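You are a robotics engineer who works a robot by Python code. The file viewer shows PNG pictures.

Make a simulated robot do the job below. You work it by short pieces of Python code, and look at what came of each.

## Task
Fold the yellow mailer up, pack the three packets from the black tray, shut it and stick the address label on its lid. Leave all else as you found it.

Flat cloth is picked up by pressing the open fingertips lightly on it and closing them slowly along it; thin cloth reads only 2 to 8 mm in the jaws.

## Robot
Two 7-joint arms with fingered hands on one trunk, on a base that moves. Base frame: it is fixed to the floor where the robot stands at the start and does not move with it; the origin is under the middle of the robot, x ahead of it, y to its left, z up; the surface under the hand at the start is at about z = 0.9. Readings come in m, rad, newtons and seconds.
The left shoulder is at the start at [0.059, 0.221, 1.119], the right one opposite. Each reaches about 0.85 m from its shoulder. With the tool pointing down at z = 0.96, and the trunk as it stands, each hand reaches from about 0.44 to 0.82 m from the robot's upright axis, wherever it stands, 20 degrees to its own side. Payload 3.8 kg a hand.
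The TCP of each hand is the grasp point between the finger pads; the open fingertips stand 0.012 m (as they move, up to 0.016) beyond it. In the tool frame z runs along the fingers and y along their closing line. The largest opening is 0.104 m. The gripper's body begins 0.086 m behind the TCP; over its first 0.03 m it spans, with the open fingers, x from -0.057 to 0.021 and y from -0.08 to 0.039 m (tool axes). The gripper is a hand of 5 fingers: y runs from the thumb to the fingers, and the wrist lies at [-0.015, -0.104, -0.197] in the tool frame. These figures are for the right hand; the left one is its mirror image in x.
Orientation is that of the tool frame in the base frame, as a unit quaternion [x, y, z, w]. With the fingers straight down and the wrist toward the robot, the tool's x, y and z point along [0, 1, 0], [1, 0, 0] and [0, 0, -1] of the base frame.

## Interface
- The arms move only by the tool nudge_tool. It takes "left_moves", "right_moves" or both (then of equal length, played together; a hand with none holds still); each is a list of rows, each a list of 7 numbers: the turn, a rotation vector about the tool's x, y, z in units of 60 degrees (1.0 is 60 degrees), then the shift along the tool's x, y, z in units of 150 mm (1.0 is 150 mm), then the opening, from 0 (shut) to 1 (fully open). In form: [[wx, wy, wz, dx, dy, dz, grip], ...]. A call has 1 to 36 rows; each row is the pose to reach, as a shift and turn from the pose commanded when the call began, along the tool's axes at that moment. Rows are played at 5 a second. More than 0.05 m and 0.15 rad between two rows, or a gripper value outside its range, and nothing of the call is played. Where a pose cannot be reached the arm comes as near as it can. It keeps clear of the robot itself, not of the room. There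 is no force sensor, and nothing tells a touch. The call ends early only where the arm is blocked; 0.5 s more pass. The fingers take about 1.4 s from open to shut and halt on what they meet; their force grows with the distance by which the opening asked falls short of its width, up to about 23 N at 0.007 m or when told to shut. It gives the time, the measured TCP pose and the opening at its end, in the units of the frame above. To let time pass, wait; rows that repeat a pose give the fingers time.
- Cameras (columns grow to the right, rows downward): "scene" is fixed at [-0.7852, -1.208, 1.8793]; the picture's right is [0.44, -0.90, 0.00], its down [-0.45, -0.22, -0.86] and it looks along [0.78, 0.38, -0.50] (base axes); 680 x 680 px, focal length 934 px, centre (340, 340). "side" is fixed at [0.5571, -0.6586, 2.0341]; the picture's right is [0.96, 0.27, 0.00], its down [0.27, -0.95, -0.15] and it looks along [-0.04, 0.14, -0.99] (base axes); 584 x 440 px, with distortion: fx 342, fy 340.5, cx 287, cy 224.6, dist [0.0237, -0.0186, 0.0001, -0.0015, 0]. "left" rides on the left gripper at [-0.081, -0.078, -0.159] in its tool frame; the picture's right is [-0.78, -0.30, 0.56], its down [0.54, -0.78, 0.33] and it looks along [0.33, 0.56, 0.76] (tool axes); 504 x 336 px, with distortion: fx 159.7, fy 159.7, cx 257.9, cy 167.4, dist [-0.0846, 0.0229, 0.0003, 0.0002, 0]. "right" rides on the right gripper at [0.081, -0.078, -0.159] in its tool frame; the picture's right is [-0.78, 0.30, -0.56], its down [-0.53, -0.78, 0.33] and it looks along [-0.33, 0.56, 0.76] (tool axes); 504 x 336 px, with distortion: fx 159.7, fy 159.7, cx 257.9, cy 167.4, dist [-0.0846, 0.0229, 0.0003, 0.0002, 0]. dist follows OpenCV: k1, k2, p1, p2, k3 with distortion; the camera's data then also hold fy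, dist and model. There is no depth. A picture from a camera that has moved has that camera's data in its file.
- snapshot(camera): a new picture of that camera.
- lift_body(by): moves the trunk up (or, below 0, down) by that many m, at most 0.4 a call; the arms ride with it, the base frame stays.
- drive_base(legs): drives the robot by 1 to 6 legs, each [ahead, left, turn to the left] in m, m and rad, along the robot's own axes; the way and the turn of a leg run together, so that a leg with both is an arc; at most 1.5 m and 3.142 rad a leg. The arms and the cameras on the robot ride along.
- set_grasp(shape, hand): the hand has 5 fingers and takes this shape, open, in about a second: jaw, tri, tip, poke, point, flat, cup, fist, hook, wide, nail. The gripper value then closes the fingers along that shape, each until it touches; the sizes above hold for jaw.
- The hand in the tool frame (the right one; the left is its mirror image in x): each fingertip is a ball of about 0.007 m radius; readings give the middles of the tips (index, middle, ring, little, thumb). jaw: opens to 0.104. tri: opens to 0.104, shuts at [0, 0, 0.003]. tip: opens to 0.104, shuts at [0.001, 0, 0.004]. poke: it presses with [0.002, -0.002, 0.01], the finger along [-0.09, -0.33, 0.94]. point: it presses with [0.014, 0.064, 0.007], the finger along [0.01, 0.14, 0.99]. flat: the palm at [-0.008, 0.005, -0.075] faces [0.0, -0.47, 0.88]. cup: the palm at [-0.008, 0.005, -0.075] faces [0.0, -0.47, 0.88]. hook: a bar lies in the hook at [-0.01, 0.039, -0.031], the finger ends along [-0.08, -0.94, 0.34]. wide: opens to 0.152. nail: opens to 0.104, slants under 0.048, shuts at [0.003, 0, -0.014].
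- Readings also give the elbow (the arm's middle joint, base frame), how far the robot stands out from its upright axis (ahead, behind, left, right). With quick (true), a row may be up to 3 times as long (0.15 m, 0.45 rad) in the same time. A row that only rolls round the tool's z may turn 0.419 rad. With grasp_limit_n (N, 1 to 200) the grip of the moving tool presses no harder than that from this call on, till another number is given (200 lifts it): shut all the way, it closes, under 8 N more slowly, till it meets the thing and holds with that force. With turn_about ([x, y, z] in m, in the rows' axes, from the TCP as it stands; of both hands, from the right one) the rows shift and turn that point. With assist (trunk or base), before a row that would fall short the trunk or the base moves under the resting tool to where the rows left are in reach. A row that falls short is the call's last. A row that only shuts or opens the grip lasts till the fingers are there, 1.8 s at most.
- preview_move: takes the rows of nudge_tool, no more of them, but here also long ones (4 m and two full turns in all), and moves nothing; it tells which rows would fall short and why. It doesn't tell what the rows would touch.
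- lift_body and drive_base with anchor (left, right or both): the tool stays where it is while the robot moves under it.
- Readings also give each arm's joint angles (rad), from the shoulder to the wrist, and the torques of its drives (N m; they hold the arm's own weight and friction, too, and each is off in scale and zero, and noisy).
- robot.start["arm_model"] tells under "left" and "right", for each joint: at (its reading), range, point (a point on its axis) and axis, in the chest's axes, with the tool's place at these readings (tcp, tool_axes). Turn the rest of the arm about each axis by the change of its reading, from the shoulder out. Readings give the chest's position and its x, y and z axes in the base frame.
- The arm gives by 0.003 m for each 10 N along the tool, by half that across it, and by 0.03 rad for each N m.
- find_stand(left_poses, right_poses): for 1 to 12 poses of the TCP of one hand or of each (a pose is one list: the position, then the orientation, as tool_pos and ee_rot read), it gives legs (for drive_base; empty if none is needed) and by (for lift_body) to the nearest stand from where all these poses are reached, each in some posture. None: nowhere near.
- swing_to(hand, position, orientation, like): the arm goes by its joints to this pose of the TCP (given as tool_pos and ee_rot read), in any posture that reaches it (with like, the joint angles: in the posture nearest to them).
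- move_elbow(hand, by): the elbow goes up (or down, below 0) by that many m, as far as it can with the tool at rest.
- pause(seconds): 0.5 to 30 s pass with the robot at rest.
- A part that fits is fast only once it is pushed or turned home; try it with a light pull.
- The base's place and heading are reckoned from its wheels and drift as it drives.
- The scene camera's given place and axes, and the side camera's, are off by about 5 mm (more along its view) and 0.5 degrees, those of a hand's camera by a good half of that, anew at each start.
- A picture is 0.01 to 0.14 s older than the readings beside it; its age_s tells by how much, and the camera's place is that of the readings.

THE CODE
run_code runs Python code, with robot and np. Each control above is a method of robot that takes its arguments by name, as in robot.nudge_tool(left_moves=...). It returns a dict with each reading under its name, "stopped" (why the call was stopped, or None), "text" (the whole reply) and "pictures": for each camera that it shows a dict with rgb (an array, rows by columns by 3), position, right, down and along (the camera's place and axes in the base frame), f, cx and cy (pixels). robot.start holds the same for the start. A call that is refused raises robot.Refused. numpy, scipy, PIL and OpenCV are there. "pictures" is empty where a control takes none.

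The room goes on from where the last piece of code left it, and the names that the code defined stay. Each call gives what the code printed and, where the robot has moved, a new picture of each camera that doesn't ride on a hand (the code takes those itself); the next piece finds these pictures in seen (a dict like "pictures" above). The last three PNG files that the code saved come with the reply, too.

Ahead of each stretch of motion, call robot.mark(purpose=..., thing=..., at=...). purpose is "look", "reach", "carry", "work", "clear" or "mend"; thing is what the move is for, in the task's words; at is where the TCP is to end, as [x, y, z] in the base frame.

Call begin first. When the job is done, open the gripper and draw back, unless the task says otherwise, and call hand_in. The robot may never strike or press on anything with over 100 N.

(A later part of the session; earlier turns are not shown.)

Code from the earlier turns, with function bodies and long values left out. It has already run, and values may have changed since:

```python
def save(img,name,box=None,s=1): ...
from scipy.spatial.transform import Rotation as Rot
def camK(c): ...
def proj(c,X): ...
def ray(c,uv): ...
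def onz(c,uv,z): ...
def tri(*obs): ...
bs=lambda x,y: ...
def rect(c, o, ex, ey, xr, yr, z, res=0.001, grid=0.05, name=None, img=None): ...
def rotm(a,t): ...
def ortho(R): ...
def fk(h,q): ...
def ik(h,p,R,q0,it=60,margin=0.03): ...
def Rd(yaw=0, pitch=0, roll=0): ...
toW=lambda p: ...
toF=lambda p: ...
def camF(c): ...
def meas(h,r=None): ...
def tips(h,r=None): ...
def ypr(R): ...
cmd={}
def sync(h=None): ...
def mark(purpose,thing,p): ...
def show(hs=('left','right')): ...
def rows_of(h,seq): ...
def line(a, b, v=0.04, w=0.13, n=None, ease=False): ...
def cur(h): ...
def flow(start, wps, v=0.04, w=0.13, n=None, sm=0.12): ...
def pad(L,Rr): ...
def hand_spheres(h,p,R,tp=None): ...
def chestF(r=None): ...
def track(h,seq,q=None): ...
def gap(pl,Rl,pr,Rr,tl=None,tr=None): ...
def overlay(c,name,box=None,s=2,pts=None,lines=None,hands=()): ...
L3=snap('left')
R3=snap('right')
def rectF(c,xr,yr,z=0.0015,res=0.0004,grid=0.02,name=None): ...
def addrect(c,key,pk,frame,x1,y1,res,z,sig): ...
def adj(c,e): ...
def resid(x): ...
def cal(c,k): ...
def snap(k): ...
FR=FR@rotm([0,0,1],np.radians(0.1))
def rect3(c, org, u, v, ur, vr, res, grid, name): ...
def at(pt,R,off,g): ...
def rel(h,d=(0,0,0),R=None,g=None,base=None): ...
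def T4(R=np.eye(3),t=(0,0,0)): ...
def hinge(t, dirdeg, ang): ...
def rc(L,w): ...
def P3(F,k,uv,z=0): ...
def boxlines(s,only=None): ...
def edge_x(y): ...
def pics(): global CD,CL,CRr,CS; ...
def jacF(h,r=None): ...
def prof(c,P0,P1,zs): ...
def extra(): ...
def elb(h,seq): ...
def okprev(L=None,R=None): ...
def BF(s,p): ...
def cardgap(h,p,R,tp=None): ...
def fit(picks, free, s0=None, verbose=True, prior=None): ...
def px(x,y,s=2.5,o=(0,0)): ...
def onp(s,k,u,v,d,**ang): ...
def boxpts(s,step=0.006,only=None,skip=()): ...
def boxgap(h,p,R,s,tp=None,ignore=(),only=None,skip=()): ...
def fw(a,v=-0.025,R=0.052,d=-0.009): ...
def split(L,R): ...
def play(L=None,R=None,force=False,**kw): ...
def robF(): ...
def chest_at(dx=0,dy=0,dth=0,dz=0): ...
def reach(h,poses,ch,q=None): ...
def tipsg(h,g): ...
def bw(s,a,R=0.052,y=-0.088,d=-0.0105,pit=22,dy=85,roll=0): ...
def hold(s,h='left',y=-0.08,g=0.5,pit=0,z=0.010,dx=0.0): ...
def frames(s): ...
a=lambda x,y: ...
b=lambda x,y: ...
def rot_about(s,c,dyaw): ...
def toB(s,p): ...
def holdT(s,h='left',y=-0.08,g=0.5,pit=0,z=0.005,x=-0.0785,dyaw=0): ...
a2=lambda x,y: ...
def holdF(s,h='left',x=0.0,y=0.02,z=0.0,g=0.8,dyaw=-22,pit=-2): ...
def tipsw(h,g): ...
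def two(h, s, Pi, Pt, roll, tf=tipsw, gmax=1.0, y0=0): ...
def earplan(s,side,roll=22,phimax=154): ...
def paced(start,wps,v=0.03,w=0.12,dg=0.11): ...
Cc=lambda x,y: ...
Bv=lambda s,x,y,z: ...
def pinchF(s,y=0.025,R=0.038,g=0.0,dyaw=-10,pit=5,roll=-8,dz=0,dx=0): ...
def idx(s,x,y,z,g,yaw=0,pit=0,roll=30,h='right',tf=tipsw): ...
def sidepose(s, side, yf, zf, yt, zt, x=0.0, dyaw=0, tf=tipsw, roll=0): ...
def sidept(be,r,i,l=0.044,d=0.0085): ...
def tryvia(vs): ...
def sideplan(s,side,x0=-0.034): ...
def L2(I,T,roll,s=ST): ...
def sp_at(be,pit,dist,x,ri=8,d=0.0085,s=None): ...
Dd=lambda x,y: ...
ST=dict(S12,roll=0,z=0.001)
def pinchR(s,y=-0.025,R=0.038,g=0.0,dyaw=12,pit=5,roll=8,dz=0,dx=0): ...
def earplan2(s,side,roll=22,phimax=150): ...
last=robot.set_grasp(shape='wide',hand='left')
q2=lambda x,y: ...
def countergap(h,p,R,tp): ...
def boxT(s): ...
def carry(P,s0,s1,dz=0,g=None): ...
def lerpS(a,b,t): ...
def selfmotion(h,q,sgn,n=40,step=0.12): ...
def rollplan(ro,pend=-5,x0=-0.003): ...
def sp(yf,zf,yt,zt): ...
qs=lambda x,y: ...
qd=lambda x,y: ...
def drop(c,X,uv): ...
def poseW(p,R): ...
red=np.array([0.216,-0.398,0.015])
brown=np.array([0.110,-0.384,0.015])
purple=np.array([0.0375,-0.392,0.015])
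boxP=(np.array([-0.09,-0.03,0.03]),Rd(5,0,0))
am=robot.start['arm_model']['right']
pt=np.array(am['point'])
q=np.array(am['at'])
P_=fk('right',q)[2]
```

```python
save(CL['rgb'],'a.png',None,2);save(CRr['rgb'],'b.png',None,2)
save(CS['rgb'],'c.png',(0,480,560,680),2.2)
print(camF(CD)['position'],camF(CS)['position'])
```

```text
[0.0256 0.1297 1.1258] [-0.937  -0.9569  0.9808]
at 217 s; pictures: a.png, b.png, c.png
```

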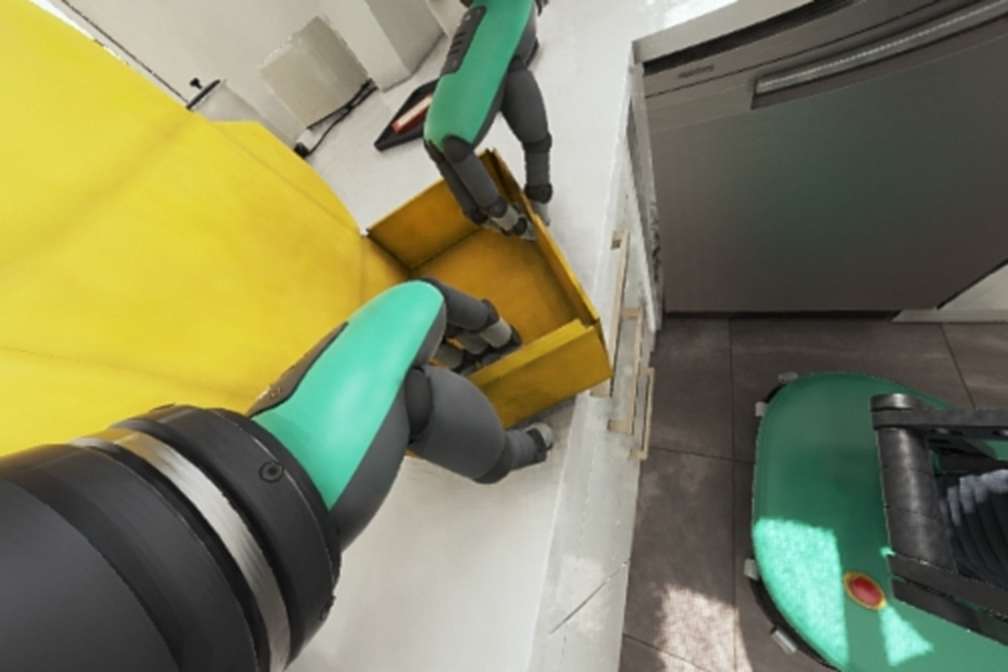

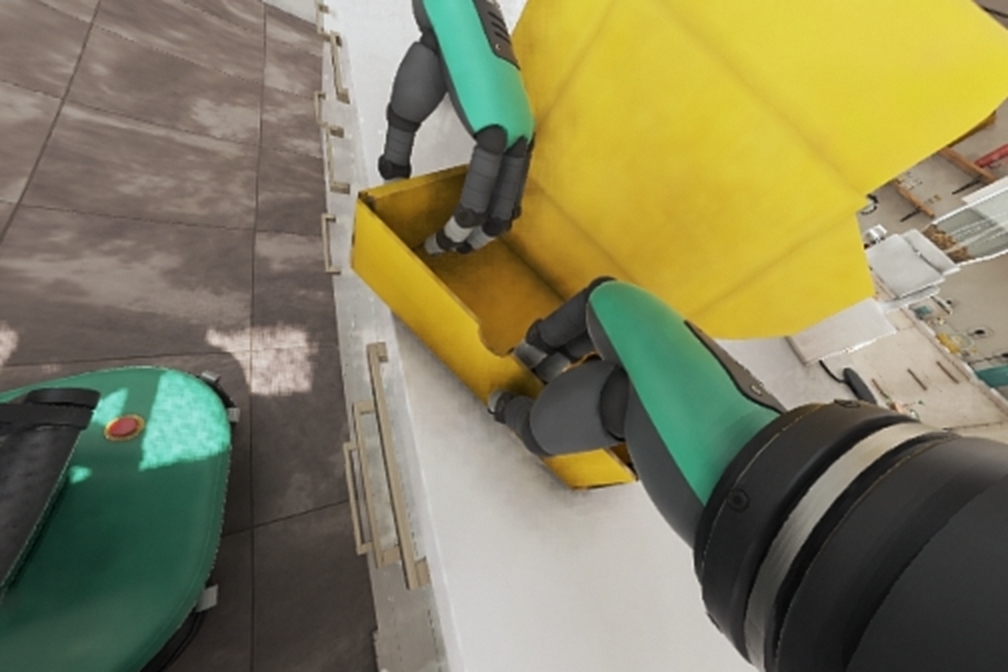

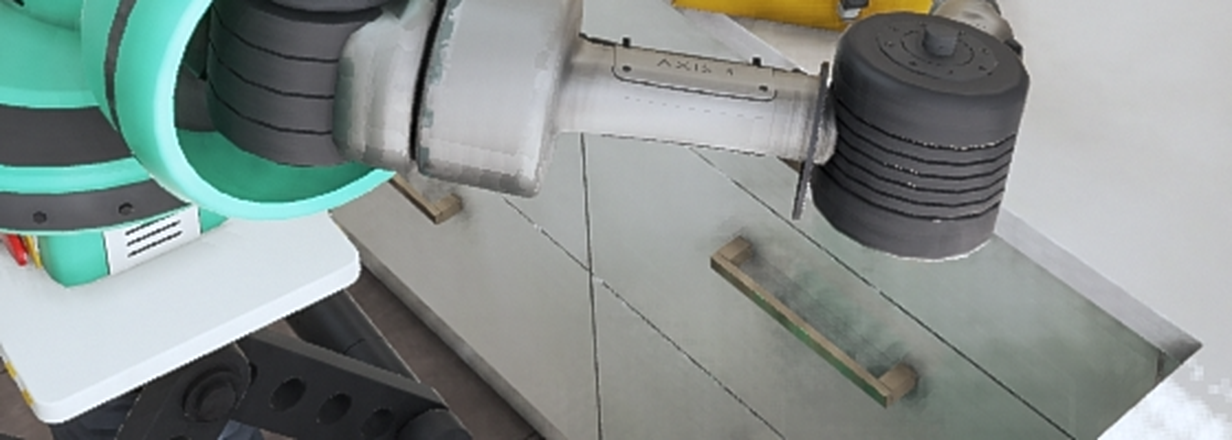

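```python
cl_,cr_=camF(CL),camF(CRr)
for k,(a_,b_) in dict(estop=((864,591),(123,427)),frR=((760,408),(208,598)),frL=((751,568),(233,414)),sideL=((783,640),(210,378)),hLowL=((643,458),(347,447)),hLowR=((648,370),(360,552)),hTopL=((600,395),(372,346)),hTopR=((622,233),(412,586)),kneeL=((892,560),(88,425))).items():
    X,e=tri((cl_,b(*a_)),(cr_,b(*b_)));print(k,X.round(3),e,'edge',round(edge_x(X[1]),3))
print('cab foot',onz(cl_,b(660,330),-0.902).round(3),onz(cl_,b(628,570),-0.902).round(3),'dishwasher foot',onz(cl_,b(665,313),-0.902).round(3),onz(cl_,b(900,311),-0.902).round(3))
print('dw handle',[onz(cl_,b(*p),-0.12).round(3) for p in((757,85),(1000,3))],'side counter edge',onz(cl_,b(633,42),-0.002).round(3),onz(cl_,b(735,3),-0.002).round(3))
cs=camF(CS);cd=camF(CD)
print('side counter edge (side cam)',onz(cd,np.array([123,362.]),-0.002).round(3),onz(cd,np.array([0,257.]),-0.002).round(3))
print('plate corner',tri((cs,px(357,255,2.2,(0,480))),(cd,np.array([75,204.]))))
```

```text
estop [-0.579  0.133 -0.629] [0.0042, 0.0042] edge -0.226
frR [-0.439 -0.179 -0.712] [0.0047, 0.0047] edge -0.197
frL [-0.44   0.168 -0.71 ] [0.0038, 0.0038] edge -0.229
sideL [-0.501  0.27  -0.739] [0.0041, 0.0041] edge -0.239
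hLowL [-0.212  0.028 -0.526] [0.003, 0.003] edge -0.216
hLowR [-0.195 -0.159 -0.513] [0.0064, 0.0064] edge -0.198
hTopL [-0.213  0.034 -0.092] [0.0036, 0.0036] edge -0.217
hTopR [-0.197 -0.161 -0.091] [0.0036, 0.0036] edge -0.198
kneeL [-0.536  0.083 -0.434] [0.0012, 0.0012] edge -0.221
cab foot [-0.151 -0.468 -0.902] [-0.187  0.293 -0.902] dishwasher foot [-0.159 -0.54  -0.902] [-0.796 -0.599 -0.902]
dw handle [array([-0.331, -0.469, -0.12 ]), array([-0.523, -0.483, -0.12 ])] side counter edge [-0.178 -0.422 -0.002] [-0.291 -0.431 -0.002]
side counter edge (side cam) [-0.176 -0.413 -0.002] [-0.71  -0.452 -0.002]
plate corner (array([-0.5923, -0.1379,  0.1115]), [0.0017, 0.0017])
at 217 s; pictures: none, as the robot has not moved
```

```python
def RH(h,a,down=0,tw=0):
    # hand pointing horizontally at heading a (deg), index up; down>0 tips it downward; tw twists about the fingers
    sg=1 if h=='right' else -1
    z=np.array([1,0,0.]);y=np.array([0,-sg,0.]);R=np.c_[np.cross(y,z),y,z]
    return rotm([0,0,1],np.radians(a))@rotm([0,1,0],np.radians(down))@rotm([1,0,0],np.radians(tw))@R
qR=np.array([1.2,0.6,-1.4,1.5,1.0,-1.0,0.6]);qL=np.array([0.94,0.53,-0.91,1.44,1.06,-1.12,0.53])
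def test(h,p,R,ch,q0):
    cp,cr=ch;q=q0
    p0,R0_=fk(h,q)[:2]
    for pp,RR,_ in line((cp+cr@p0,cr@R0_,1),(p,R,1),v=0.06,w=0.25):q,e=ik(h,cr.T@(pp-cp),cr.T@RR,q,it=40,margin=0.02)
    return '%s q4 %.2f q5 %.2f q6 %.2f elz %.2f'%('ok ' if e<1.5e-3 else 'BAD%.3f'%e,q[3],q[4],q[5],(cp+cr@fk(h,q)[2][3])[2])
for opt in((0.12,-0.05,10,-0.12),(0.12,-0.05,20,-0.12),(0.13,-0.05,25,-0.10),(0.12,-0.05,20,-0.16),(0.13,-0.06,30,-0.06)):
    ch=chest_at(*opt);print(opt,ch[0].round(3))
    print('  red-45',test('right',red,Rd(-45,0,0),ch,qR),'| red-45 r8',test('right',red,Rd(-45,0,6),ch,qR),'| redlong',test('right',red,Rd(45,0,-20),ch,qR))
    print('  brown',test('right',brown,Rd(5,0,0),ch,qR),'| box',test('right',np.array([-0.04,-0.01,0.03]),Rd(15,0,0),ch,qR))
    s=dict(ST,x=-0.04,y=-0.01,yaw=15)
    print('  flapR',test('right',BF(s,(0.07,-0.115,0.155)),RH('right',15+35),ch,qR),'| flapL',test('left',BF(s,(0.07,0.115,0.155)),RH('left',15-35),ch,qL),'| flapL end',test('left',BF(s,(-0.01,0.1,0.125)),RH('left',15-10),ch,qL))
    print('  label',test('left',np.array([-0.16,0.40,0.07]),Rd(0,90,0),ch,qL))
```

```text
(0.12, -0.05, 10, -0.12) [-0.527 -0.049  0.229]
  red-45 ok  q4 0.88 q5 0.76 q6 -1.34 elz 0.19 | red-45 r8 ok  q4 0.99 q5 0.79 q6 -1.29 elz 0.19 | redlong ok  q4 0.93 q5 1.53 q6 -0.95 elz 0.19
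  brown ok  q4 1.57 q5 1.25 q6 -1.02 elz 0.20 | box ok  q4 2.04 q5 0.82 q6 -1.55 elz 0.16
  flapR ok  q4 2.26 q5 -0.26 q6 -0.87 elz 0.02 | flapL ok  q4 2.24 q5 -0.75 q6 -0.97 elz -0.06 | flapL end ok  q4 2.12 q5 -1.46 q6 -1.47 elz -0.06
  label ok  q4 1.98 q5 -0.53 q6 0.78 elz -0.06
(0.12, -0.05, 20, -0.12) [-0.527 -0.046  0.229]
  red-45 ok  q4 1.14 q5 0.81 q6 -1.38 elz 0.19 | red-45 r8 ok  q4 1.22 q5 0.85 q6 -1.30 elz 0.19 | redlong ok  q4 1.14 q5 1.61 q6 -0.89 elz 0.20
  brown ok  q4 1.70 q5 1.35 q6 -0.91 elz 0.23 | box ok  q4 2.20 q5 0.85 q6 -1.57 elz 0.17
  flapR ok  q4 2.40 q5 -0.33 q6 -0.98 elz 0.11 | flapL ok  q4 2.09 q5 -0.73 q6 -0.91 elz -0.06 | flapL end ok  q4 2.00 q5 -1.44 q6 -1.39 elz -0.06
  label ok  q4 1.90 q5 -0.28 q6 0.68 elz -0.05
(0.13, -0.05, 25, -0.1) [-0.523 -0.048  0.249]
  red-45 ok  q4 1.26 q5 0.85 q6 -1.34 elz 0.21 | red-45 r8 ok  q4 1.33 q5 0.90 q6 -1.24 elz 0.22 | redlong ok  q4 1.24 q5 1.71 q6 -0.79 elz 0.23
  brown ok  q4 1.77 q5 1.38 q6 -0.78 elz 0.27 | box ok  q4 2.28 q5 0.81 q6 -1.55 elz 0.19
  flapR ok  q4 2.45 q5 -0.43 q6 -0.94 elz 0.11 | flapL ok  q4 2.02 q5 -0.76 q6 -0.79 elz -0.04 | flapL end ok  q4 1.93 q5 -1.47 q6 -1.30 elz -0.04
  label ok  q4 1.80 q5 -0.14 q6 0.72 elz -0.03
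(0.12, -0.05, 20, -0.16) [-0.517 -0.043  0.189]
  red-45 ok  q4 1.20 q5 0.81 q6 -1.47 elz 0.16 | red-45 r8 ok  q4 1.27 q5 0.86 q6 -1.39 elz 0.16 | redlong ok  q4 1.19 q5 1.58 q6 -0.99 elz 0.17
  brown ok  q4 1.73 q5 1.39 q6 -1.01 elz 0.20 | box ok  q4 2.23 q5 0.94 q6 -1.66 elz 0.14
  flapR ok  q4 2.47 q5 -0.17 q6 -1.04 elz 0.10 | flapL ok  q4 2.16 q5 -0.66 q6 -1.08 elz -0.09 | flapL end ok  q4 2.06 q5 -1.37 q6 -1.51 elz -0.09
  label ok  q4 2.04 q5 -0.31 q6 0.58 elz -0.09
(0.13, -0.06, 30, -0.06) [-0.533 -0.063  0.289]
  red-45 ok  q4 1.27 q5 0.89 q6 -1.24 elz 0.26 | red-45 r8 ok  q4 1.34 q5 0.92 q6 -1.14 elz 0.26 | redlong ok  q4 1.25 q5 1.81 q6 -0.64 elz 0.28
  brown ok  q4 1.77 q5 1.33 q6 -0.62 elz 0.32 | box ok  q4 2.27 q5 0.71 q6 -1.47 elz 0.23
  flapR ok  q4 2.39 q5 -0.60 q6 -0.87 elz 0.12 | flapL ok  q4 1.87 q5 -0.75 q6 -0.56 elz 0.01 | flapL end ok  q4 1.81 q5 -1.53 q6 -1.13 elz 0.01
  label ok  q4 1.54 q5 0.07 q6 0.83 elz 0.03
at 217 s; pictures: none, as the robot has not moved
```

```python
cl=cur('left');cr=cur('right')
l1=(cl[0]+[0,0,0.066],Rd(-52.5,9,-11),0.24)
l2=(np.array([-0.245,0.165,0.17]),Rd(-45,22,-14),0.3)
Ls=flow(cl,[l1,l2],v=0.035,w=0.13,sm=0.1)
S3=dict(ST,x=-0.02,y=-0.02,yaw=8)
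n=9;ts=(1-np.cos(np.pi*np.arange(1,n+1)/n))/2*0.6+0.4*np.arange(1,n+1)/n
pb=toB(ST,cr[0]);print(pb)
R2=[]
for t in ts:
    s=lerpS(ST,S3,t);R2.append((BF(s,(pb[0],pb[1],0.0305)),Rd(59+(19-59)*t,5,8),0.0))
k=3
Rs=[cr]*(k-1)+[(np.r_[cr[0][:2],0.0305],cr[1],0.0)]+R2
Ls=Ls+[Ls[-1]]*(len(Rs)-len(Ls))
for i,(A,B_) in enumerate(zip(Ls,Rs)):
    s=ST if i<k else lerpS(ST,S3,ts[i-k]);tp=tipsw('left',A[2])
    print(i,A[0].round(3),boxgap('left',A[0],A[1],s,tp),gap(A[0],A[1],B_[0],B_[1],tp),B_[0].round(3))
print(okprev(Ls,Rs))
```

```text
[-0.0706 -0.0323  0.0234]
0 [-0.195  0.077  0.043] (0.0076, 34, 'il') (0.0682, (13, 12)) [-0.157 -0.064  0.023]
1 [-0.195  0.077  0.075] (0.0118, 40, 'sl') (0.075, (14, 11)) [-0.157 -0.064  0.023]
2 [-0.201  0.087  0.102] (0.0244, 9, 'dl') (0.0915, (14, 7)) [-0.157 -0.064  0.03 ]
3 [-0.213  0.109  0.121] (0.0348, 29, 'dl') (0.1249, (14, 7)) [-0.153 -0.065  0.03 ]
4 [-0.226  0.132  0.141] (0.0513, 31, 'dl') (0.1597, (15, 7)) [-0.147 -0.065  0.03 ]
5 [-0.239  0.154  0.161] (0.0878, 32, 'dl') (0.1954, (15, 3)) [-0.138 -0.065  0.03 ]
6 [-0.245  0.165  0.17 ] (0.1244, 32, 'dl') (0.1941, (15, 3)) [-0.128 -0.065  0.03 ]
7 [-0.245  0.165  0.17 ] (0.1386, 22, 'sl') (0.1817, (15, 3)) [-0.118 -0.065  0.03 ]
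8 [-0.245  0.165  0.17 ] (0.1446, 22, 'sl') (0.1698, (15, 3)) [-0.107 -0.064  0.03 ]
9 [-0.245  0.165  0.17 ] (0.1522, 22, 'sl') (0.1596, (15, 3)) [-0.098 -0.063  0.03 ]
10 [-0.245  0.165  0.17 ] (0.1592, 28, 'sl') (0.1522, (15, 3)) [-0.09  -0.062  0.03 ]
11 [-0.245  0.165  0.17 ] (0.1638, 28, 'sl') (0.1476, (15, 3)) [-0.085 -0.062  0.03 ]
True
at 217 s; pictures: scene, side
```

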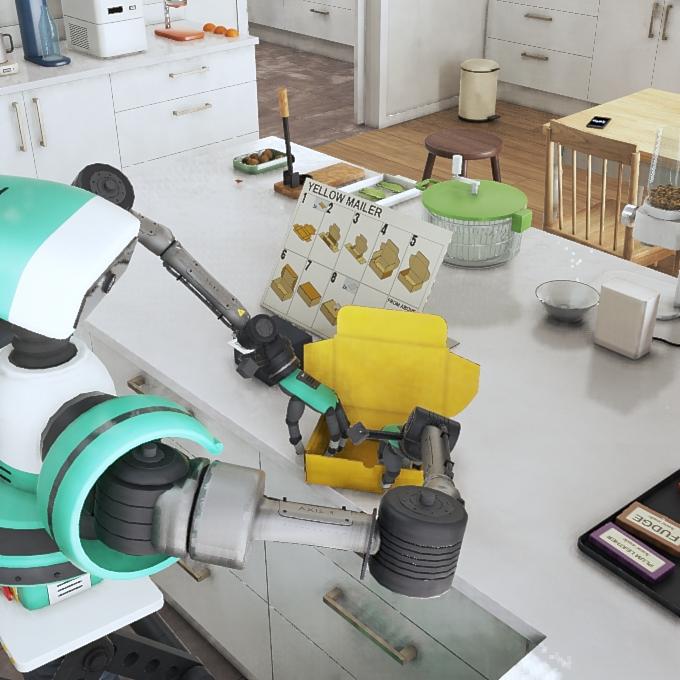

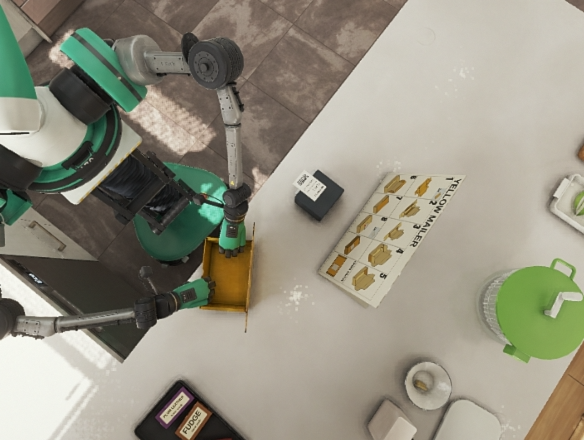

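```python
Rs=[cr]+Rs;Ls=Ls+[Ls[-1]]
mark('carry','slide the folded mailer back onto the counter',Rs[-1][0])
play(Ls,Rs)
show(['left','right'])
pics()
overlay(CS,'a.png',(330,270,560,500),4.5,lines=boxlines(S3))
overlay(CRr,'b.png',None,2,lines=boxlines(S3))
overlay(CL,'c.png',None,2,lines=boxlines(S3))
```

```text
left p [-0.2463  0.166   0.1691] ypr [-44.9  22.2 -14. ] w 0.0453 err [-1.3  1.  -0.9] [-0.15 -0.15  0.11]
   index [-0.2286  0.1423  0.1769] thumb [-0.2682  0.1827  0.1553] q [-0.21  1.93 -0.01  2.25 -0.36  0.22  2.22] tau [7.69, 8.2, 6.45, -0.45, 0.22, -0.48, 0.01]
right p [-0.0855 -0.0596  0.0311] ypr [19.4  5.   8.1] w 0.0001 err [-0.1  2.1  0.6] [ 0.12 -0.    0.43]
   index [-0.0813 -0.0527  0.0291] thumb [-0.0938 -0.058   0.0289] q [ 1.45  0.67 -1.72  1.6   0.93 -0.7   0.96] tau [14.44, 0.57, 7.07, -0.14, -0.37, 0.37, 0.11]
t 220.6 stopped None
at 221 s; pictures: scene, side, a.png, b.png, c.png
```

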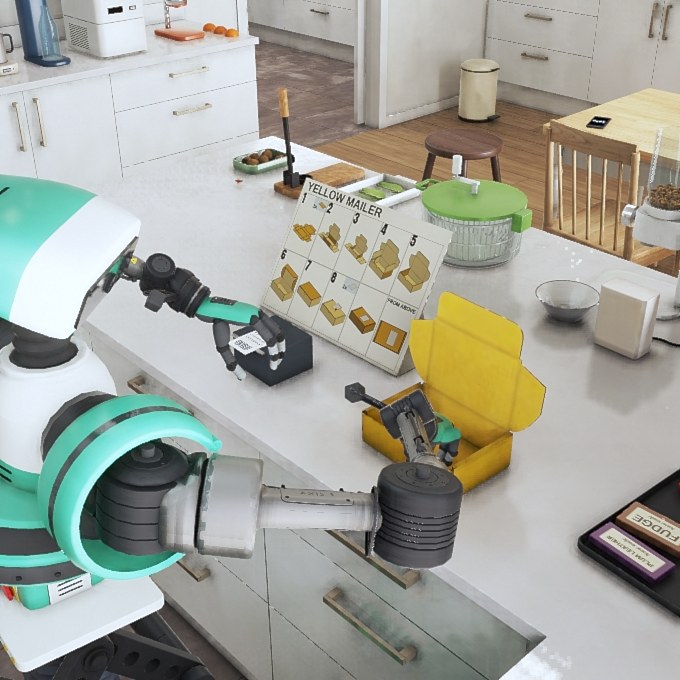

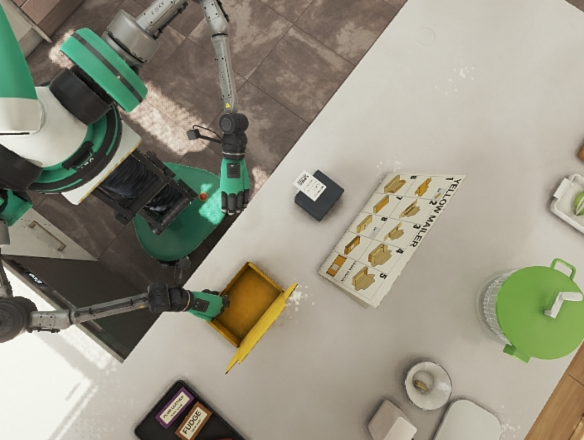

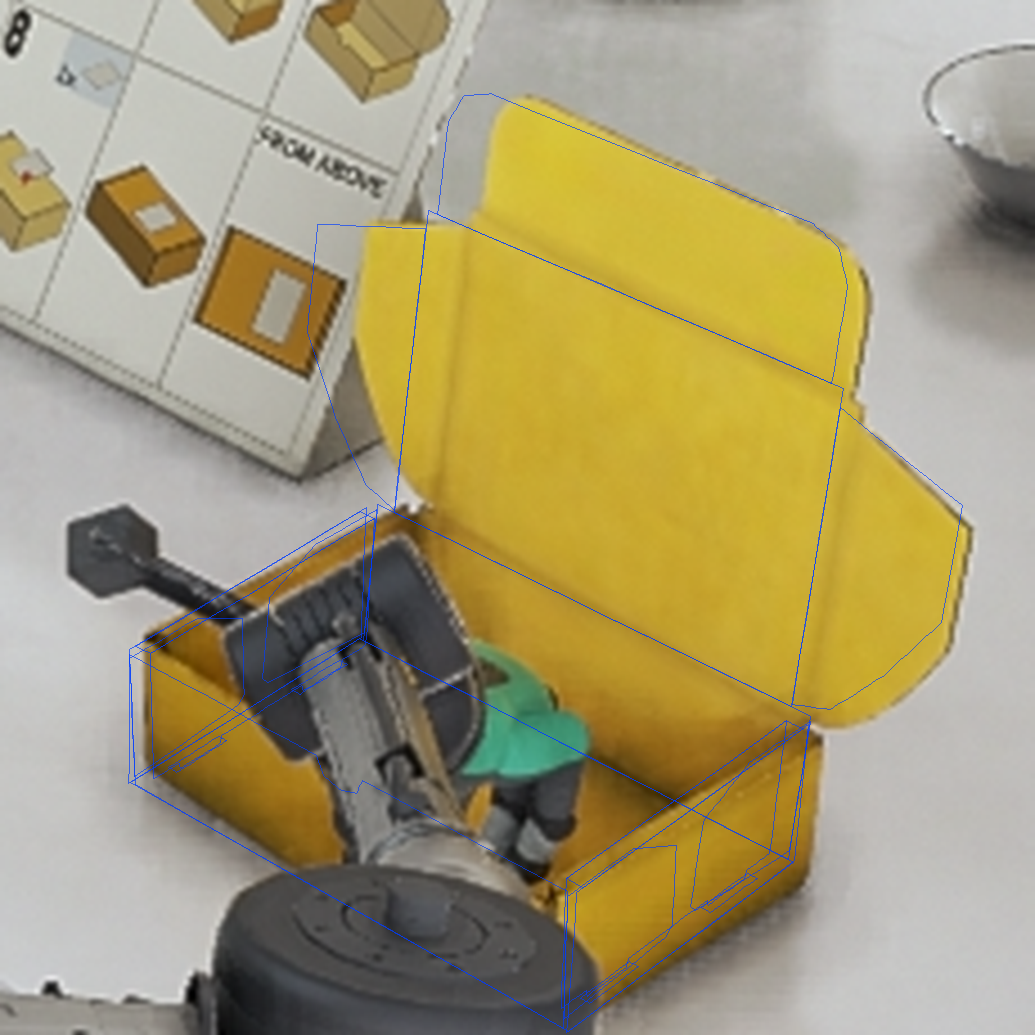

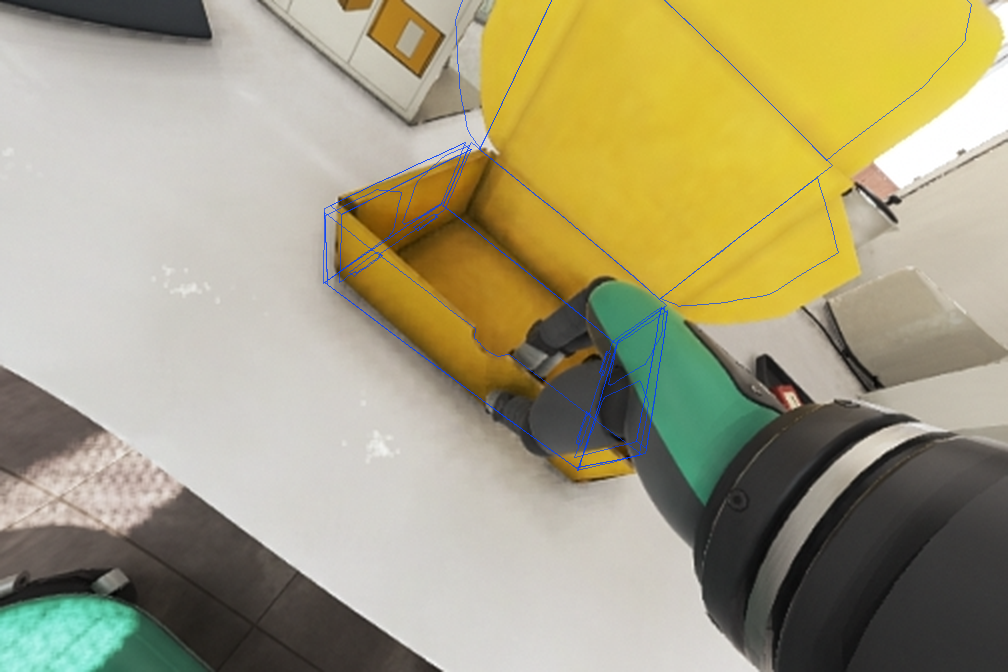

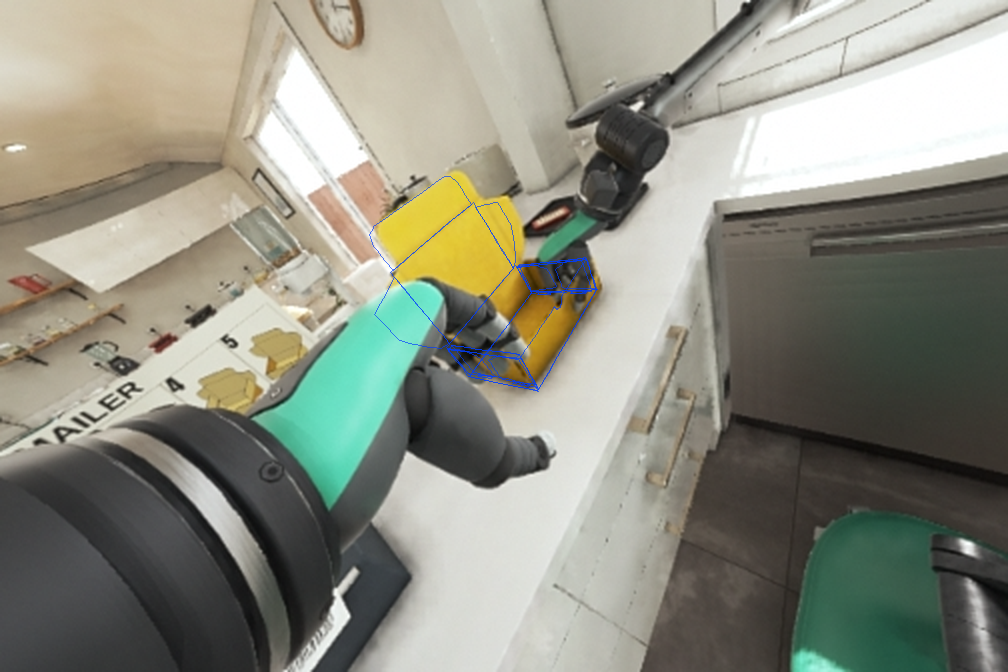

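```python
q=lambda x,y:px(x,y,4.5,(330,270))
picks=[(CS,'dr',(0.054,0.108),q(973,527)),(CS,'dl',(0.054,-0.108),q(367,221)),(CS,'front',(0.0635,-0.1057),q(146,643)),(CS,'base',(-0.0685,0.108),q(148,766)),(CS,'base',(0.0685,-0.108),q(806,882)),(CS,'sr',(0.0632,0.0695),q(823,738)),(CS,'lid',(0.134,0.097),q(477,213)),
 (CRr,'base',(-0.0685,-0.108),b(577,482)),(CRr,'front',(0.0635,-0.1057),b(338,205)),(CRr,'back',(0.064,0.1057),b(489,151)),(CRr,'dr',(0.054,0.108),b(861,272)),(CRr,'base',(0.067,0.0995),b(468,217))]
ST.update(fit(picks,['x','y','yaw','front','back','lid','dl','dr'],s0=dict(S3,yaw=4)))
overlay(CRr,'b.png',(150,50,350,250),5,lines=boxlines(ST))
OPT=(0.12,-0.04,8,-0.10);ch=chest_at(*OPT)
print('red',test('right',red,Rd(-45,0,0),ch,qR),'brown',test('right',brown,Rd(5,0,0),ch,qR),'box',test('right',BF(ST,(0,0,0.03)),Rd(4,0,0),ch,qR))
cp,crm=chestF()
Lp=np.array([-0.24,0.21,0.27]);LR=RH('left',-30,20)
q0=np.array(last['left_joint angles'])
qq=qL.copy();p0,R0_=fk('left',qq)[:2]
for pp,RR,_ in line((cp+crm@p0,crm@R0_,1),(Lp,LR,1),v=0.03,w=0.12):qq,e=ik('left',crm.T@(pp-cp),crm.T@RR,qq,it=40,margin=0.05)
print(qq.round(2),e,(cp+crm@fk('left',qq)[2][3]).round(3))
for sg in(1,-1):
    for qx in selfmotion('left',qq,sg,12,0.15)[2::3]:print(sg,qx.round(2),(cp+crm@fk('left',qx)[2][3]).round(3))
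```

```text
{'x': -0.0171, 'y': -0.0256, 'yaw': 3.0129, 'front': 84.8511, 'back': 86.3211, 'lid': -3.5022, 'dl': 1.8406, 'dr': 0.9077} res [1.4 0.5 0.4 1.3 0.5 1.9 0.3 2.1 0.7 0.7 2.2 2.5]
red ok  q4 0.74 q5 0.76 q6 -1.26 elz 0.21 brown ok  q4 1.50 q5 1.24 q6 -0.98 elz 0.21 box ok  q4 1.95 q5 0.76 q6 -1.58 elz 0.18
[ 0.24  0.01 -0.03  2.46 -0.17 -1.45  1.44] 0.08309529114894107 [-0.552  0.221  0.065]
1 [ 0.26  0.32 -0.1   2.46 -0.05 -1.48  1.73] [-0.55   0.309  0.08 ]
1 [ 0.31  0.63 -0.19  2.46  0.07 -1.48  2.01] [-0.547  0.387  0.123]
1 [ 0.42  0.92 -0.33  2.46  0.17 -1.45  2.28] [-0.543  0.446  0.184]
1 [ 0.62  1.14 -0.56  2.46  0.26 -1.4   2.5 ] [-0.541  0.478  0.246]
-1 [ 0.24 -0.31  0.04  2.46 -0.27 -1.39  1.15] [-0.554  0.131  0.078]
-1 [ 0.27 -0.63  0.12  2.46 -0.36 -1.3   0.87] [-0.556  0.051  0.119]
-1 [ 0.35 -0.93  0.24  2.46 -0.41 -1.19  0.6 ] [-0.556 -0.01   0.182]
-1 [ 0.52 -1.17  0.45  2.46 -0.43 -1.09  0.36] [-0.555 -0.045  0.247]
at 221 s; pictures: b.png
```

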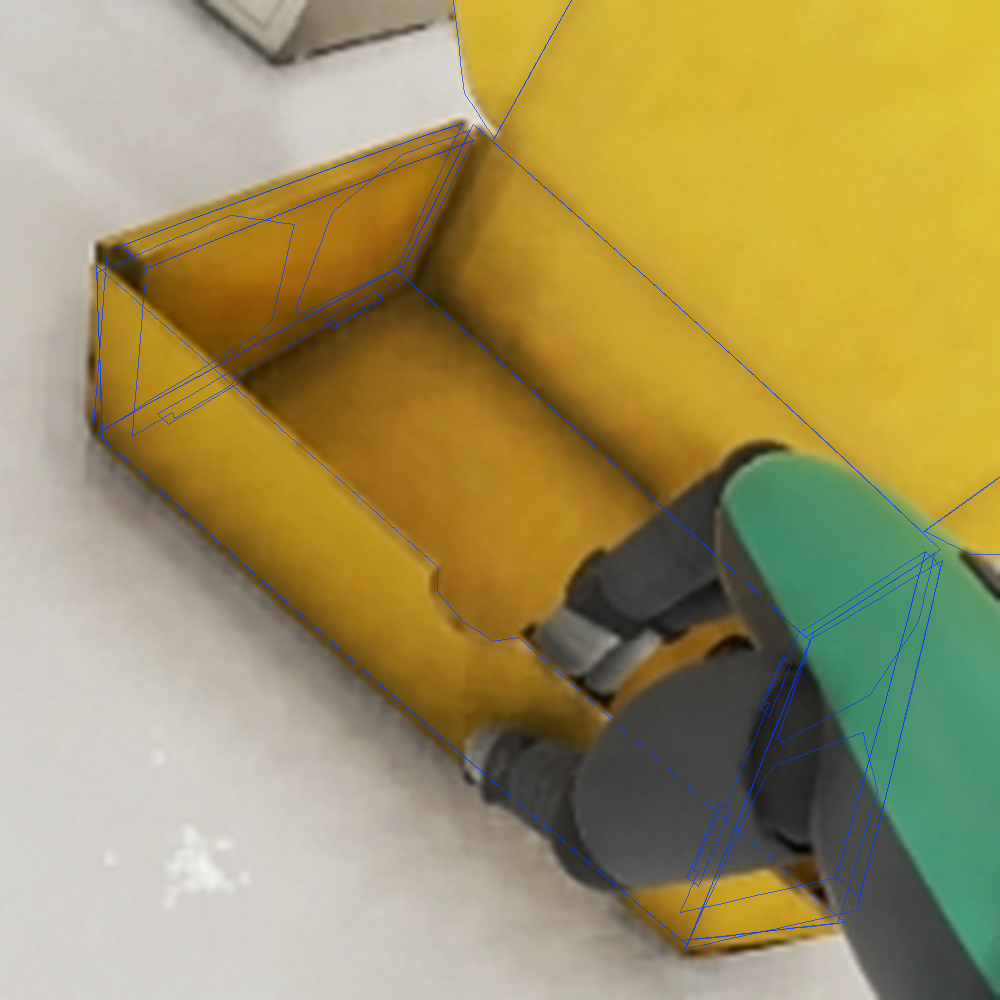

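```python
ST.update(dl=0,dr=0,tuck=0)
cp,crm=chestF()
def solve(h,p,R,q0):
    cp,crm=chestF();qq=np.array(q0,float);p0,R0_=fk(h,qq)[:2]
    for pp,RR,_ in line((cp+crm@p0,crm@R0_,1),(p,R,1),v=0.03,w=0.12):qq,e=ik(h,crm.T@(pp-cp),crm.T@RR,qq,it=40,margin=0.05)
    return qq,e,(cp+crm@fk(h,qq)[2][3]).round(3)
Lp=np.array([-0.085,0.135,0.29]);LR=Rd(-8,28,0)
qq,e,el=solve('left',Lp,LR,qL);print(qq.round(2),e,el)
q0=np.array(last['left_joint angles'])
for t in np.linspace(0,1,9):
    p,R,J,_=fk('left',q0+(qq-q0)*t);p=cp+crm@p;R=crm@R;tp=tipsw('left',0.3)
    print(p.round(3),ypr(R).round(0),(cp+crm@J[3]).round(2),boxgap('left',p,R,ST,tp),gap(p,R,*meas('right'),tp),cardgap('left',p,R,tp.tolist()))
def tuckpose(s,phi,pit,g,l,y=0.062,mode='pinch',dyaw=0,roll=0):
    R=Rd(s['yaw']+dyaw,pit,roll);tp=tipsw('left',g)
    if mode=='pinch':return(onp(s,'tuck',l,y,0,tuck=phi)-R@np.array([0,0,0.0035]),R,g)
    return(onp(s,'tuck',l,y+0.011,-0.0085,tuck=phi)-R@tp[1],R,g)
TP=[(tuckpose(ST,0,28,0.3,0.085),0),(tuckpose(ST,0,28,0.2,0.040),0),(tuckpose(ST,4,28,0.0,0.040),4),(tuckpose(ST,25,40,0.0,0.040),25),(tuckpose(ST,45,48,0.0,0.040),45),(tuckpose(ST,62,48,0.0,0.040),62),
    (tuckpose(ST,80,46,0.12,0.040,mode='push',dyaw=-3),80),(tuckpose(ST,100,44,0.22,0.039,mode='push',dyaw=-6),100),(tuckpose(ST,120,42,0.27,0.038,mode='push',dyaw=-9),120)]
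rs=reach('left',[P for P,_ in TP],chestF(),q=qq)
for (P,phi),r in zip(TP,rs):
    s=dict(ST,tuck=phi);tp=tipsw('left',P[2])
    print(phi,toB(ST,P[0]).round(3),boxgap('left',P[0],P[1],s,tp,skip=('tuck',)),boxgap('left',P[0],P[1],s,tp,only=('tuck',)),boxgap('left',P[0],P[1],s,tp,only=('tuck',),ignore=range(0,35)),gap(P[0],P[1],*meas('right'),tp),r)
```

```text
[ 1.14  0.81 -0.81  2.03  0.58 -1.28  0.82] 3.7600115968790962e-06 [-0.433  0.415  0.264]
[-0.247  0.166  0.169] [-45.  22. -14.] [-0.58  0.49  0.44] (0.1695, 28, 'front') (0.1479, (15, 3)) 0.3397
[-0.187  0.198  0.217] [-36.  36. -10.] [-0.6  0.5  0.4] (0.2002, 16, 'front') (0.1864, (16, 3)) 0.3147
[-0.143  0.235  0.255] [-25.  45.  -9.] [-0.61  0.51  0.37] (0.221, 22, 'dl') (0.2448, (16, 3)) 0.2973
[-0.112  0.265  0.279] [-15.  51. -11.] [-0.6   0.51  0.33] (0.2286, 16, 'dl') (0.2766, (3, 3)) 0.283
[-0.089  0.28   0.287] [ -7.  51. -13.] [-0.58  0.5   0.29] (0.2301, 16, 'dl') (0.2635, (3, 3)) 0.2688
[-0.073  0.271  0.287] [ -2.  48. -14.] [-0.55  0.49  0.27] (0.2159, 16, 'dl') (0.2444, (3, 3)) 0.2557
[-0.065  0.24   0.284] [  0.  42. -12.] [-0.51  0.47  0.25] (0.1888, 16, 'dl') (0.2204, (3, 3)) 0.2486
[-0.068  0.191  0.284] [-2. 35. -8.] [-0.47  0.45  0.25] (0.1648, 16, 'dl') (0.1962, (3, 3)) 0.2535
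[-0.085  0.135  0.29 ] [-8. 28. -0.] [-0.43  0.42  0.26] (0.1464, 16, 'tuck') (0.1713, (38, 3)) 0.2748
0 [0.098 0.062 0.285] (0.0643, 40, 'lid') (0.0203, 40, 'tuck') (0.0203, 40, 'tuck') (0.1615, (3, 0)) ok  q4 1.10 q5 0.29 q6 -1.14 q7 0.86 el [-0.35  0.25  0.3 ]
0 [0.093 0.062 0.241] (0.0255, 40, 'lid') (0.0077, 28, 'tuck') (0.0121, 40, 'tuck') (0.1257, (3, 0)) ok  q4 1.16 q5 0.24 q6 -1.12 q7 0.92 el [-0.35  0.26  0.28]
4 [0.09  0.062 0.241] (0.0289, 40, 'lid') (-0.0032, 16, 'tuck') (0.0001, 40, 'tuck') (0.1243, (3, 0)) ok  q4 1.18 q5 0.23 q6 -1.13 q7 0.93 el [-0.35  0.26  0.28]
25 [0.075 0.062 0.239] (0.0305, 40, 'lid') (-0.0025, 28, 'tuck') (0.0004, 40, 'tuck') (0.081, (3, 0)) ok  q4 1.39 q5 -0.03 q6 -1.09 q7 1.13 el [-0.37  0.28  0.25]
45 [0.062 0.062 0.232] (0.0325, 40, 'lid') (-0.002, 22, 'tuck') (0.0008, 40, 'tuck') (0.0477, (0, 3)) ok  q4 1.49 q5 -0.25 q6 -1.07 q7 1.28 el [-0.38  0.3   0.23]
62 [0.054 0.062 0.223] (0.0308, 22, 'lid') (-0.0026, 16, 'tuck') (0.0011, 40, 'tuck') (0.039, (3, 3)) ok  q4 1.52 q5 -0.27 q6 -1.08 q7 1.29 el [-0.38  0.3   0.22]
80 [0.038 0.064 0.21 ] (0.0336, 22, 'lid') (-0.0008, 22, 'tuck') (0.0133, 40, 'tuck') (0.022, (3, 3)) ok  q4 1.60 q5 -0.21 q6 -1.06 q7 1.27 el [-0.39  0.32  0.22]
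100 [0.029 0.065 0.192] (0.0327, 22, 'lid') (-0.001, 22, 'tuck') (0.0224, 40, 'tuck') (0.0063, (3, 3)) ok  q4 1.64 q5 -0.17 q6 -1.02 q7 1.25 el [-0.4   0.33  0.22]
120 [0.026 0.067 0.176] (0.03, 22, 'lid') (-0.0011, 22, 'tuck') (0.0281, 40, 'tuck') (-0.0012, (3, 3)) ok  q4 1.65 q5 -0.12 q6 -0.95 q7 1.23 el [-0.4   0.34  0.22]
at 221 s; pictures: none, as the robot has not moved
```

```python
yT=0.06
TP=[(tuckpose(ST,0,28,0.3,0.085,yT),0),(tuckpose(ST,0,28,0.2,0.040,yT),0),(tuckpose(ST,4,28,0.0,0.040,yT),4),(tuckpose(ST,25,40,0.0,0.040,yT),25),(tuckpose(ST,45,46,0.0,0.040,yT),45),(tuckpose(ST,62,44,0.0,0.040,yT),62),
    (tuckpose(ST,80,38,0.13,0.040,yT,mode='push',dyaw=-4,roll=-2),80),(tuckpose(ST,100,32,0.24,0.039,yT,mode='push',dyaw=-8,roll=-5),100),(tuckpose(ST,120,27,0.30,0.038,yT,mode='push',dyaw=-11,roll=-7),120)]
rs=reach('left',[P for P,_ in TP],chestF(),q=qq)
for (P,phi),r in zip(TP,rs):
    s=dict(ST,tuck=phi);tp=tipsw('left',P[2])
    print(phi,toB(ST,P[0]).round(3),boxgap('left',P[0],P[1],s,tp,skip=('tuck',)),boxgap('left',P[0],P[1],s,tp,only=('tuck',)),boxgap('left',P[0],P[1],s,tp,only=('tuck',),ignore=range(0,35)),gap(P[0],P[1],*meas('right'),tp),r)
pw=poseW(Lp,LR)
mark('reach','tuck flap of the mailer',Lp)
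last=robot.swing_to(hand='left',position=pw[:3],orientation=pw[3:],like=[float(x) for x in qq])
cmd['left']=(Lp.copy(),LR.copy())
print(last['stopped']);show(['left','right']);extra()
pics()
overlay(CL,'c.png',None,2,lines=boxlines(ST))
```

```text
0 [0.098 0.06  0.285] (0.0643, 40, 'lid') (0.0203, 40, 'tuck') (0.0203, 40, 'tuck') (0.1607, (3, 0)) ok  q4 1.10 q5 0.29 q6 -1.14 q7 0.86 el [-0.35  0.24  0.3 ]
0 [0.093 0.06  0.241] (0.0255, 40, 'lid') (0.0073, 28, 'tuck') (0.0122, 40, 'tuck') (0.1248, (3, 0)) ok  q4 1.16 q5 0.23 q6 -1.12 q7 0.93 el [-0.35  0.25  0.28]
4 [0.09  0.06  0.241] (0.0289, 40, 'lid') (-0.0042, 28, 'tuck') (0.0002, 40, 'tuck') (0.1234, (3, 0)) ok  q4 1.18 q5 0.23 q6 -1.13 q7 0.93 el [-0.35  0.26  0.28]
25 [0.075 0.06  0.239] (0.0305, 40, 'lid') (-0.0036, 28, 'tuck') (0.0005, 40, 'tuck') (0.0799, (3, 0)) ok  q4 1.39 q5 -0.03 q6 -1.09 q7 1.13 el [-0.37  0.28  0.25]
45 [0.062 0.06  0.232] (0.0325, 22, 'lid') (-0.0026, 28, 'tuck') (0.001, 40, 'tuck') (0.0525, (0, 3)) ok  q4 1.48 q5 -0.20 q6 -1.08 q7 1.24 el [-0.38  0.29  0.23]
62 [0.054 0.06  0.223] (0.0304, 22, 'lid') (-0.0026, 16, 'tuck') (0.001, 40, 'tuck') (0.0505, (3, 0)) ok  q4 1.51 q5 -0.16 q6 -1.11 q7 1.23 el [-0.38  0.3   0.23]
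80 [0.037 0.062 0.212] (0.0336, 22, 'lid') (-0.0004, 22, 'tuck') (0.0121, 40, 'tuck') (0.0508, (3, 3)) ok  q4 1.59 q5 0.01 q6 -1.09 q7 1.15 el [-0.38  0.31  0.23]
100 [0.025 0.063 0.196] (0.0327, 28, 'lid') (-0.0006, 22, 'tuck') (0.0243, 40, 'tuck') (0.0548, (3, 3)) ok  q4 1.61 q5 0.19 q6 -1.05 q7 1.08 el [-0.39  0.33  0.23]
120 [0.021 0.065 0.183] (0.0283, 27, 'lid') (-0.0007, 22, 'tuck') (0.0344, 40, 'tuck') (0.0616, (3, 3)) ok  q4 1.59 q5 0.35 q6 -1.01 q7 1.00 el [-0.39  0.34  0.23]
None
left p [-0.0841  0.1342  0.2892] ypr [-7.9 28.2  0. ] w 0.0454 err [ 0.9 -0.8 -0.8] [ 0.03 -0.17  0.08]
   index [-0.0568  0.1242  0.2988] thumb [-0.1096  0.1376  0.2722] q [ 1.38  0.92 -1.1   2.04  0.65 -1.18  0.98] tau [12.43, 1.56, 7.74, 0.94, -0.97, 0.64, -0.12]
right p [-0.0856 -0.0598  0.0304] ypr [19.3  5.3  8.1] w 0.0 err [-0.2  2.  -0.1] [ 0.14 -0.24  0.25]
   index [-0.0815 -0.0527  0.027 ] thumb [-0.0917 -0.0578  0.0279] q [ 1.45  0.66 -1.73  1.6   0.92 -0.69  0.97] tau [13.55, 0.34, 6.55, -0.4, -0.18, 0.34, 0.06]
t 223.9 stopped None
at 224 s; pictures: scene, side, c.png
```

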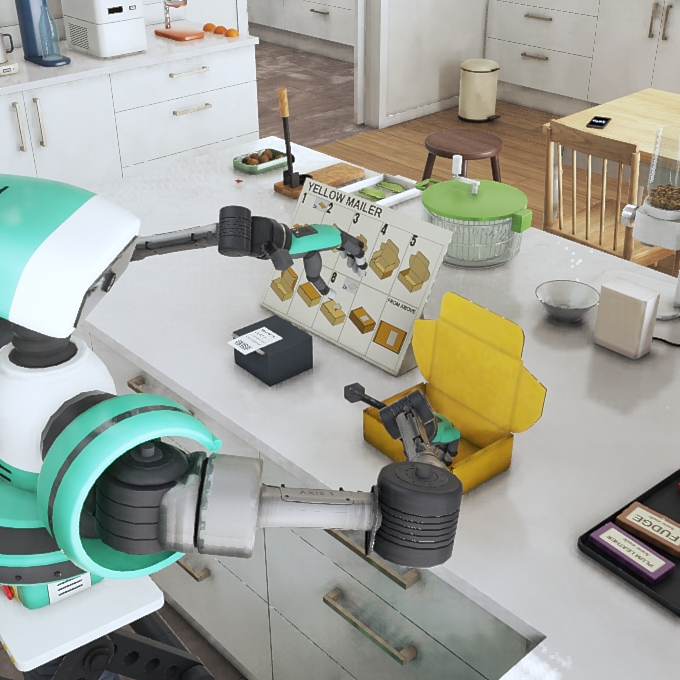

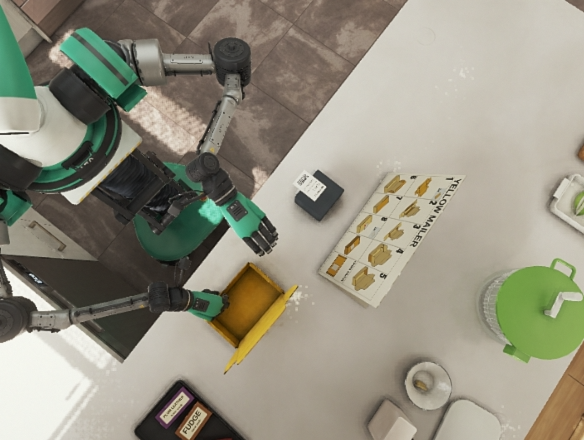

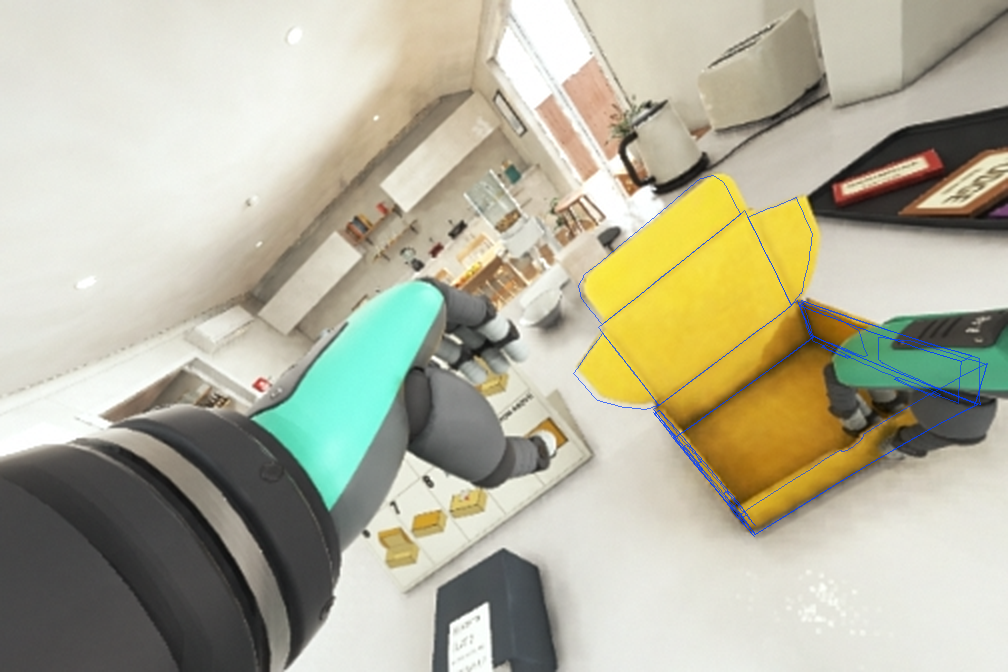

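```python
LA=CL
picks=[(CS,'dr',(0.054,0.108),(545.8,388.5)),(CS,'dl',(0.054,-0.108),(414.3,318.5)),(CS,'base',(-0.0685,0.108),(363.2,439.5)),
 (CL,'dl',(0.054,-0.108),b(577,371)),(CL,'dr',(0.054,0.108),b(807,194)),(CL,'base',(-0.0685,0.108),b(755,533)),(CL,'lid',(0.134,0.097),b(602,325)),(CL,'sr',(0.0632,0.0695),b(808,299))]
ST.update(fit(picks,['x','y','yaw','lid']))
def TPs(s):return [(tuckpose(s,0,28,0.3,0.088,yT),0),(tuckpose(s,0,28,0.24,0.040,yT),0),(tuckpose(s,4,28,0.0,0.040,yT),4),(tuckpose(s,25,40,0.0,0.040,yT),25),(tuckpose(s,45,46,0.0,0.040,yT),45),(tuckpose(s,62,44,0.0,0.040,yT),62),
    (tuckpose(s,80,38,0.13,0.040,yT,mode='push',dyaw=-4,roll=-2),80),(tuckpose(s,100,32,0.24,0.039,yT,mode='push',dyaw=-8,roll=-5),100),(tuckpose(s,120,27,0.30,0.038,yT,mode='push',dyaw=-11,roll=-7),120)]
TP=TPs(ST)
cl=cur('left');cr=cur('right')
w0=(TP[0][0][0]+[-0.005,0,0.008],TP[0][0][1],0.3)
Ls=flow(cl,[w0,TP[1][0]],v=0.04,sm=0.08)
for P in Ls:print(toB(ST,P[0]).round(3),boxgap('left',P[0],P[1],ST,tipsw('left',P[2])))
Hd=(np.r_[cr[0][:2],0.0215],cr[1],0.0)
Rs=[(np.r_[cr[0][:2],0.026],cr[1],0.0)]+[Hd]*(len(Ls)-1)
if min(boxgap('left',P[0],P[1],ST,tipsw('left',P[2]))[0] for P in Ls)>0.004:
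    mark('reach','tuck flap of the mailer',Ls[-1][0])
    play(Ls,Rs);show(['left','right']);pics()
    overlay(CS,'a.png',(350,230,560,500),4,lines=boxlines(ST))
    overlay(CL,'c.png',None,2,lines=boxlines(ST))
```

```text
{'x': -0.0184, 'y': -0.0283, 'yaw': 1.6063, 'lid': -2.8463} res [2.  1.1 1.5 0.3 0.7 1.1 0.1 0.3]
[-0.043  0.152  0.291] (0.1262, 16, 'tuck')
[-0.011  0.13   0.292] (0.0924, 16, 'tuck')
[0.022 0.108 0.294] (0.0639, 16, 'tuck')
[0.054 0.086 0.295] (0.0444, 16, 'tuck')
[0.085 0.065 0.294] (0.0346, 40, 'tuck')
[0.091 0.06  0.264] (0.0188, 40, 'tuck')
[0.091 0.06  0.241] (0.0102, 28, 'tuck')
left p [0.071  0.034  0.2418] ypr [ 1.5 28.5  0.1] w 0.0375 err [ 0.4 -0.2  1. ] [ 0.11 -0.49 -0.13]
   index [0.0959 0.0291 0.2502] thumb [0.0496 0.0336 0.2269] q [ 1.46  0.27 -1.25  1.16  0.38 -1.05  1.04] tau [17.34, -1.07, 6.34, 2.03, -0.94, 0.62, 0.0]
right p [-0.0856 -0.0606  0.0296] ypr [19.1  5.6  8.1] w 0.0 err [-0.2  1.2  8.1] [ 0.27 -0.53  0.06]
   index [-0.0811 -0.0525  0.0269] thumb [-0.0921 -0.0568  0.0287] q [ 1.44  0.66 -1.72  1.6   0.91 -0.69  0.98] tau [8.19, -0.6, 2.21, -0.03, 0.16, -0.34, -0.01]
t 226.4 stopped None
at 226 s; pictures: scene, side, a.png, c.png
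```

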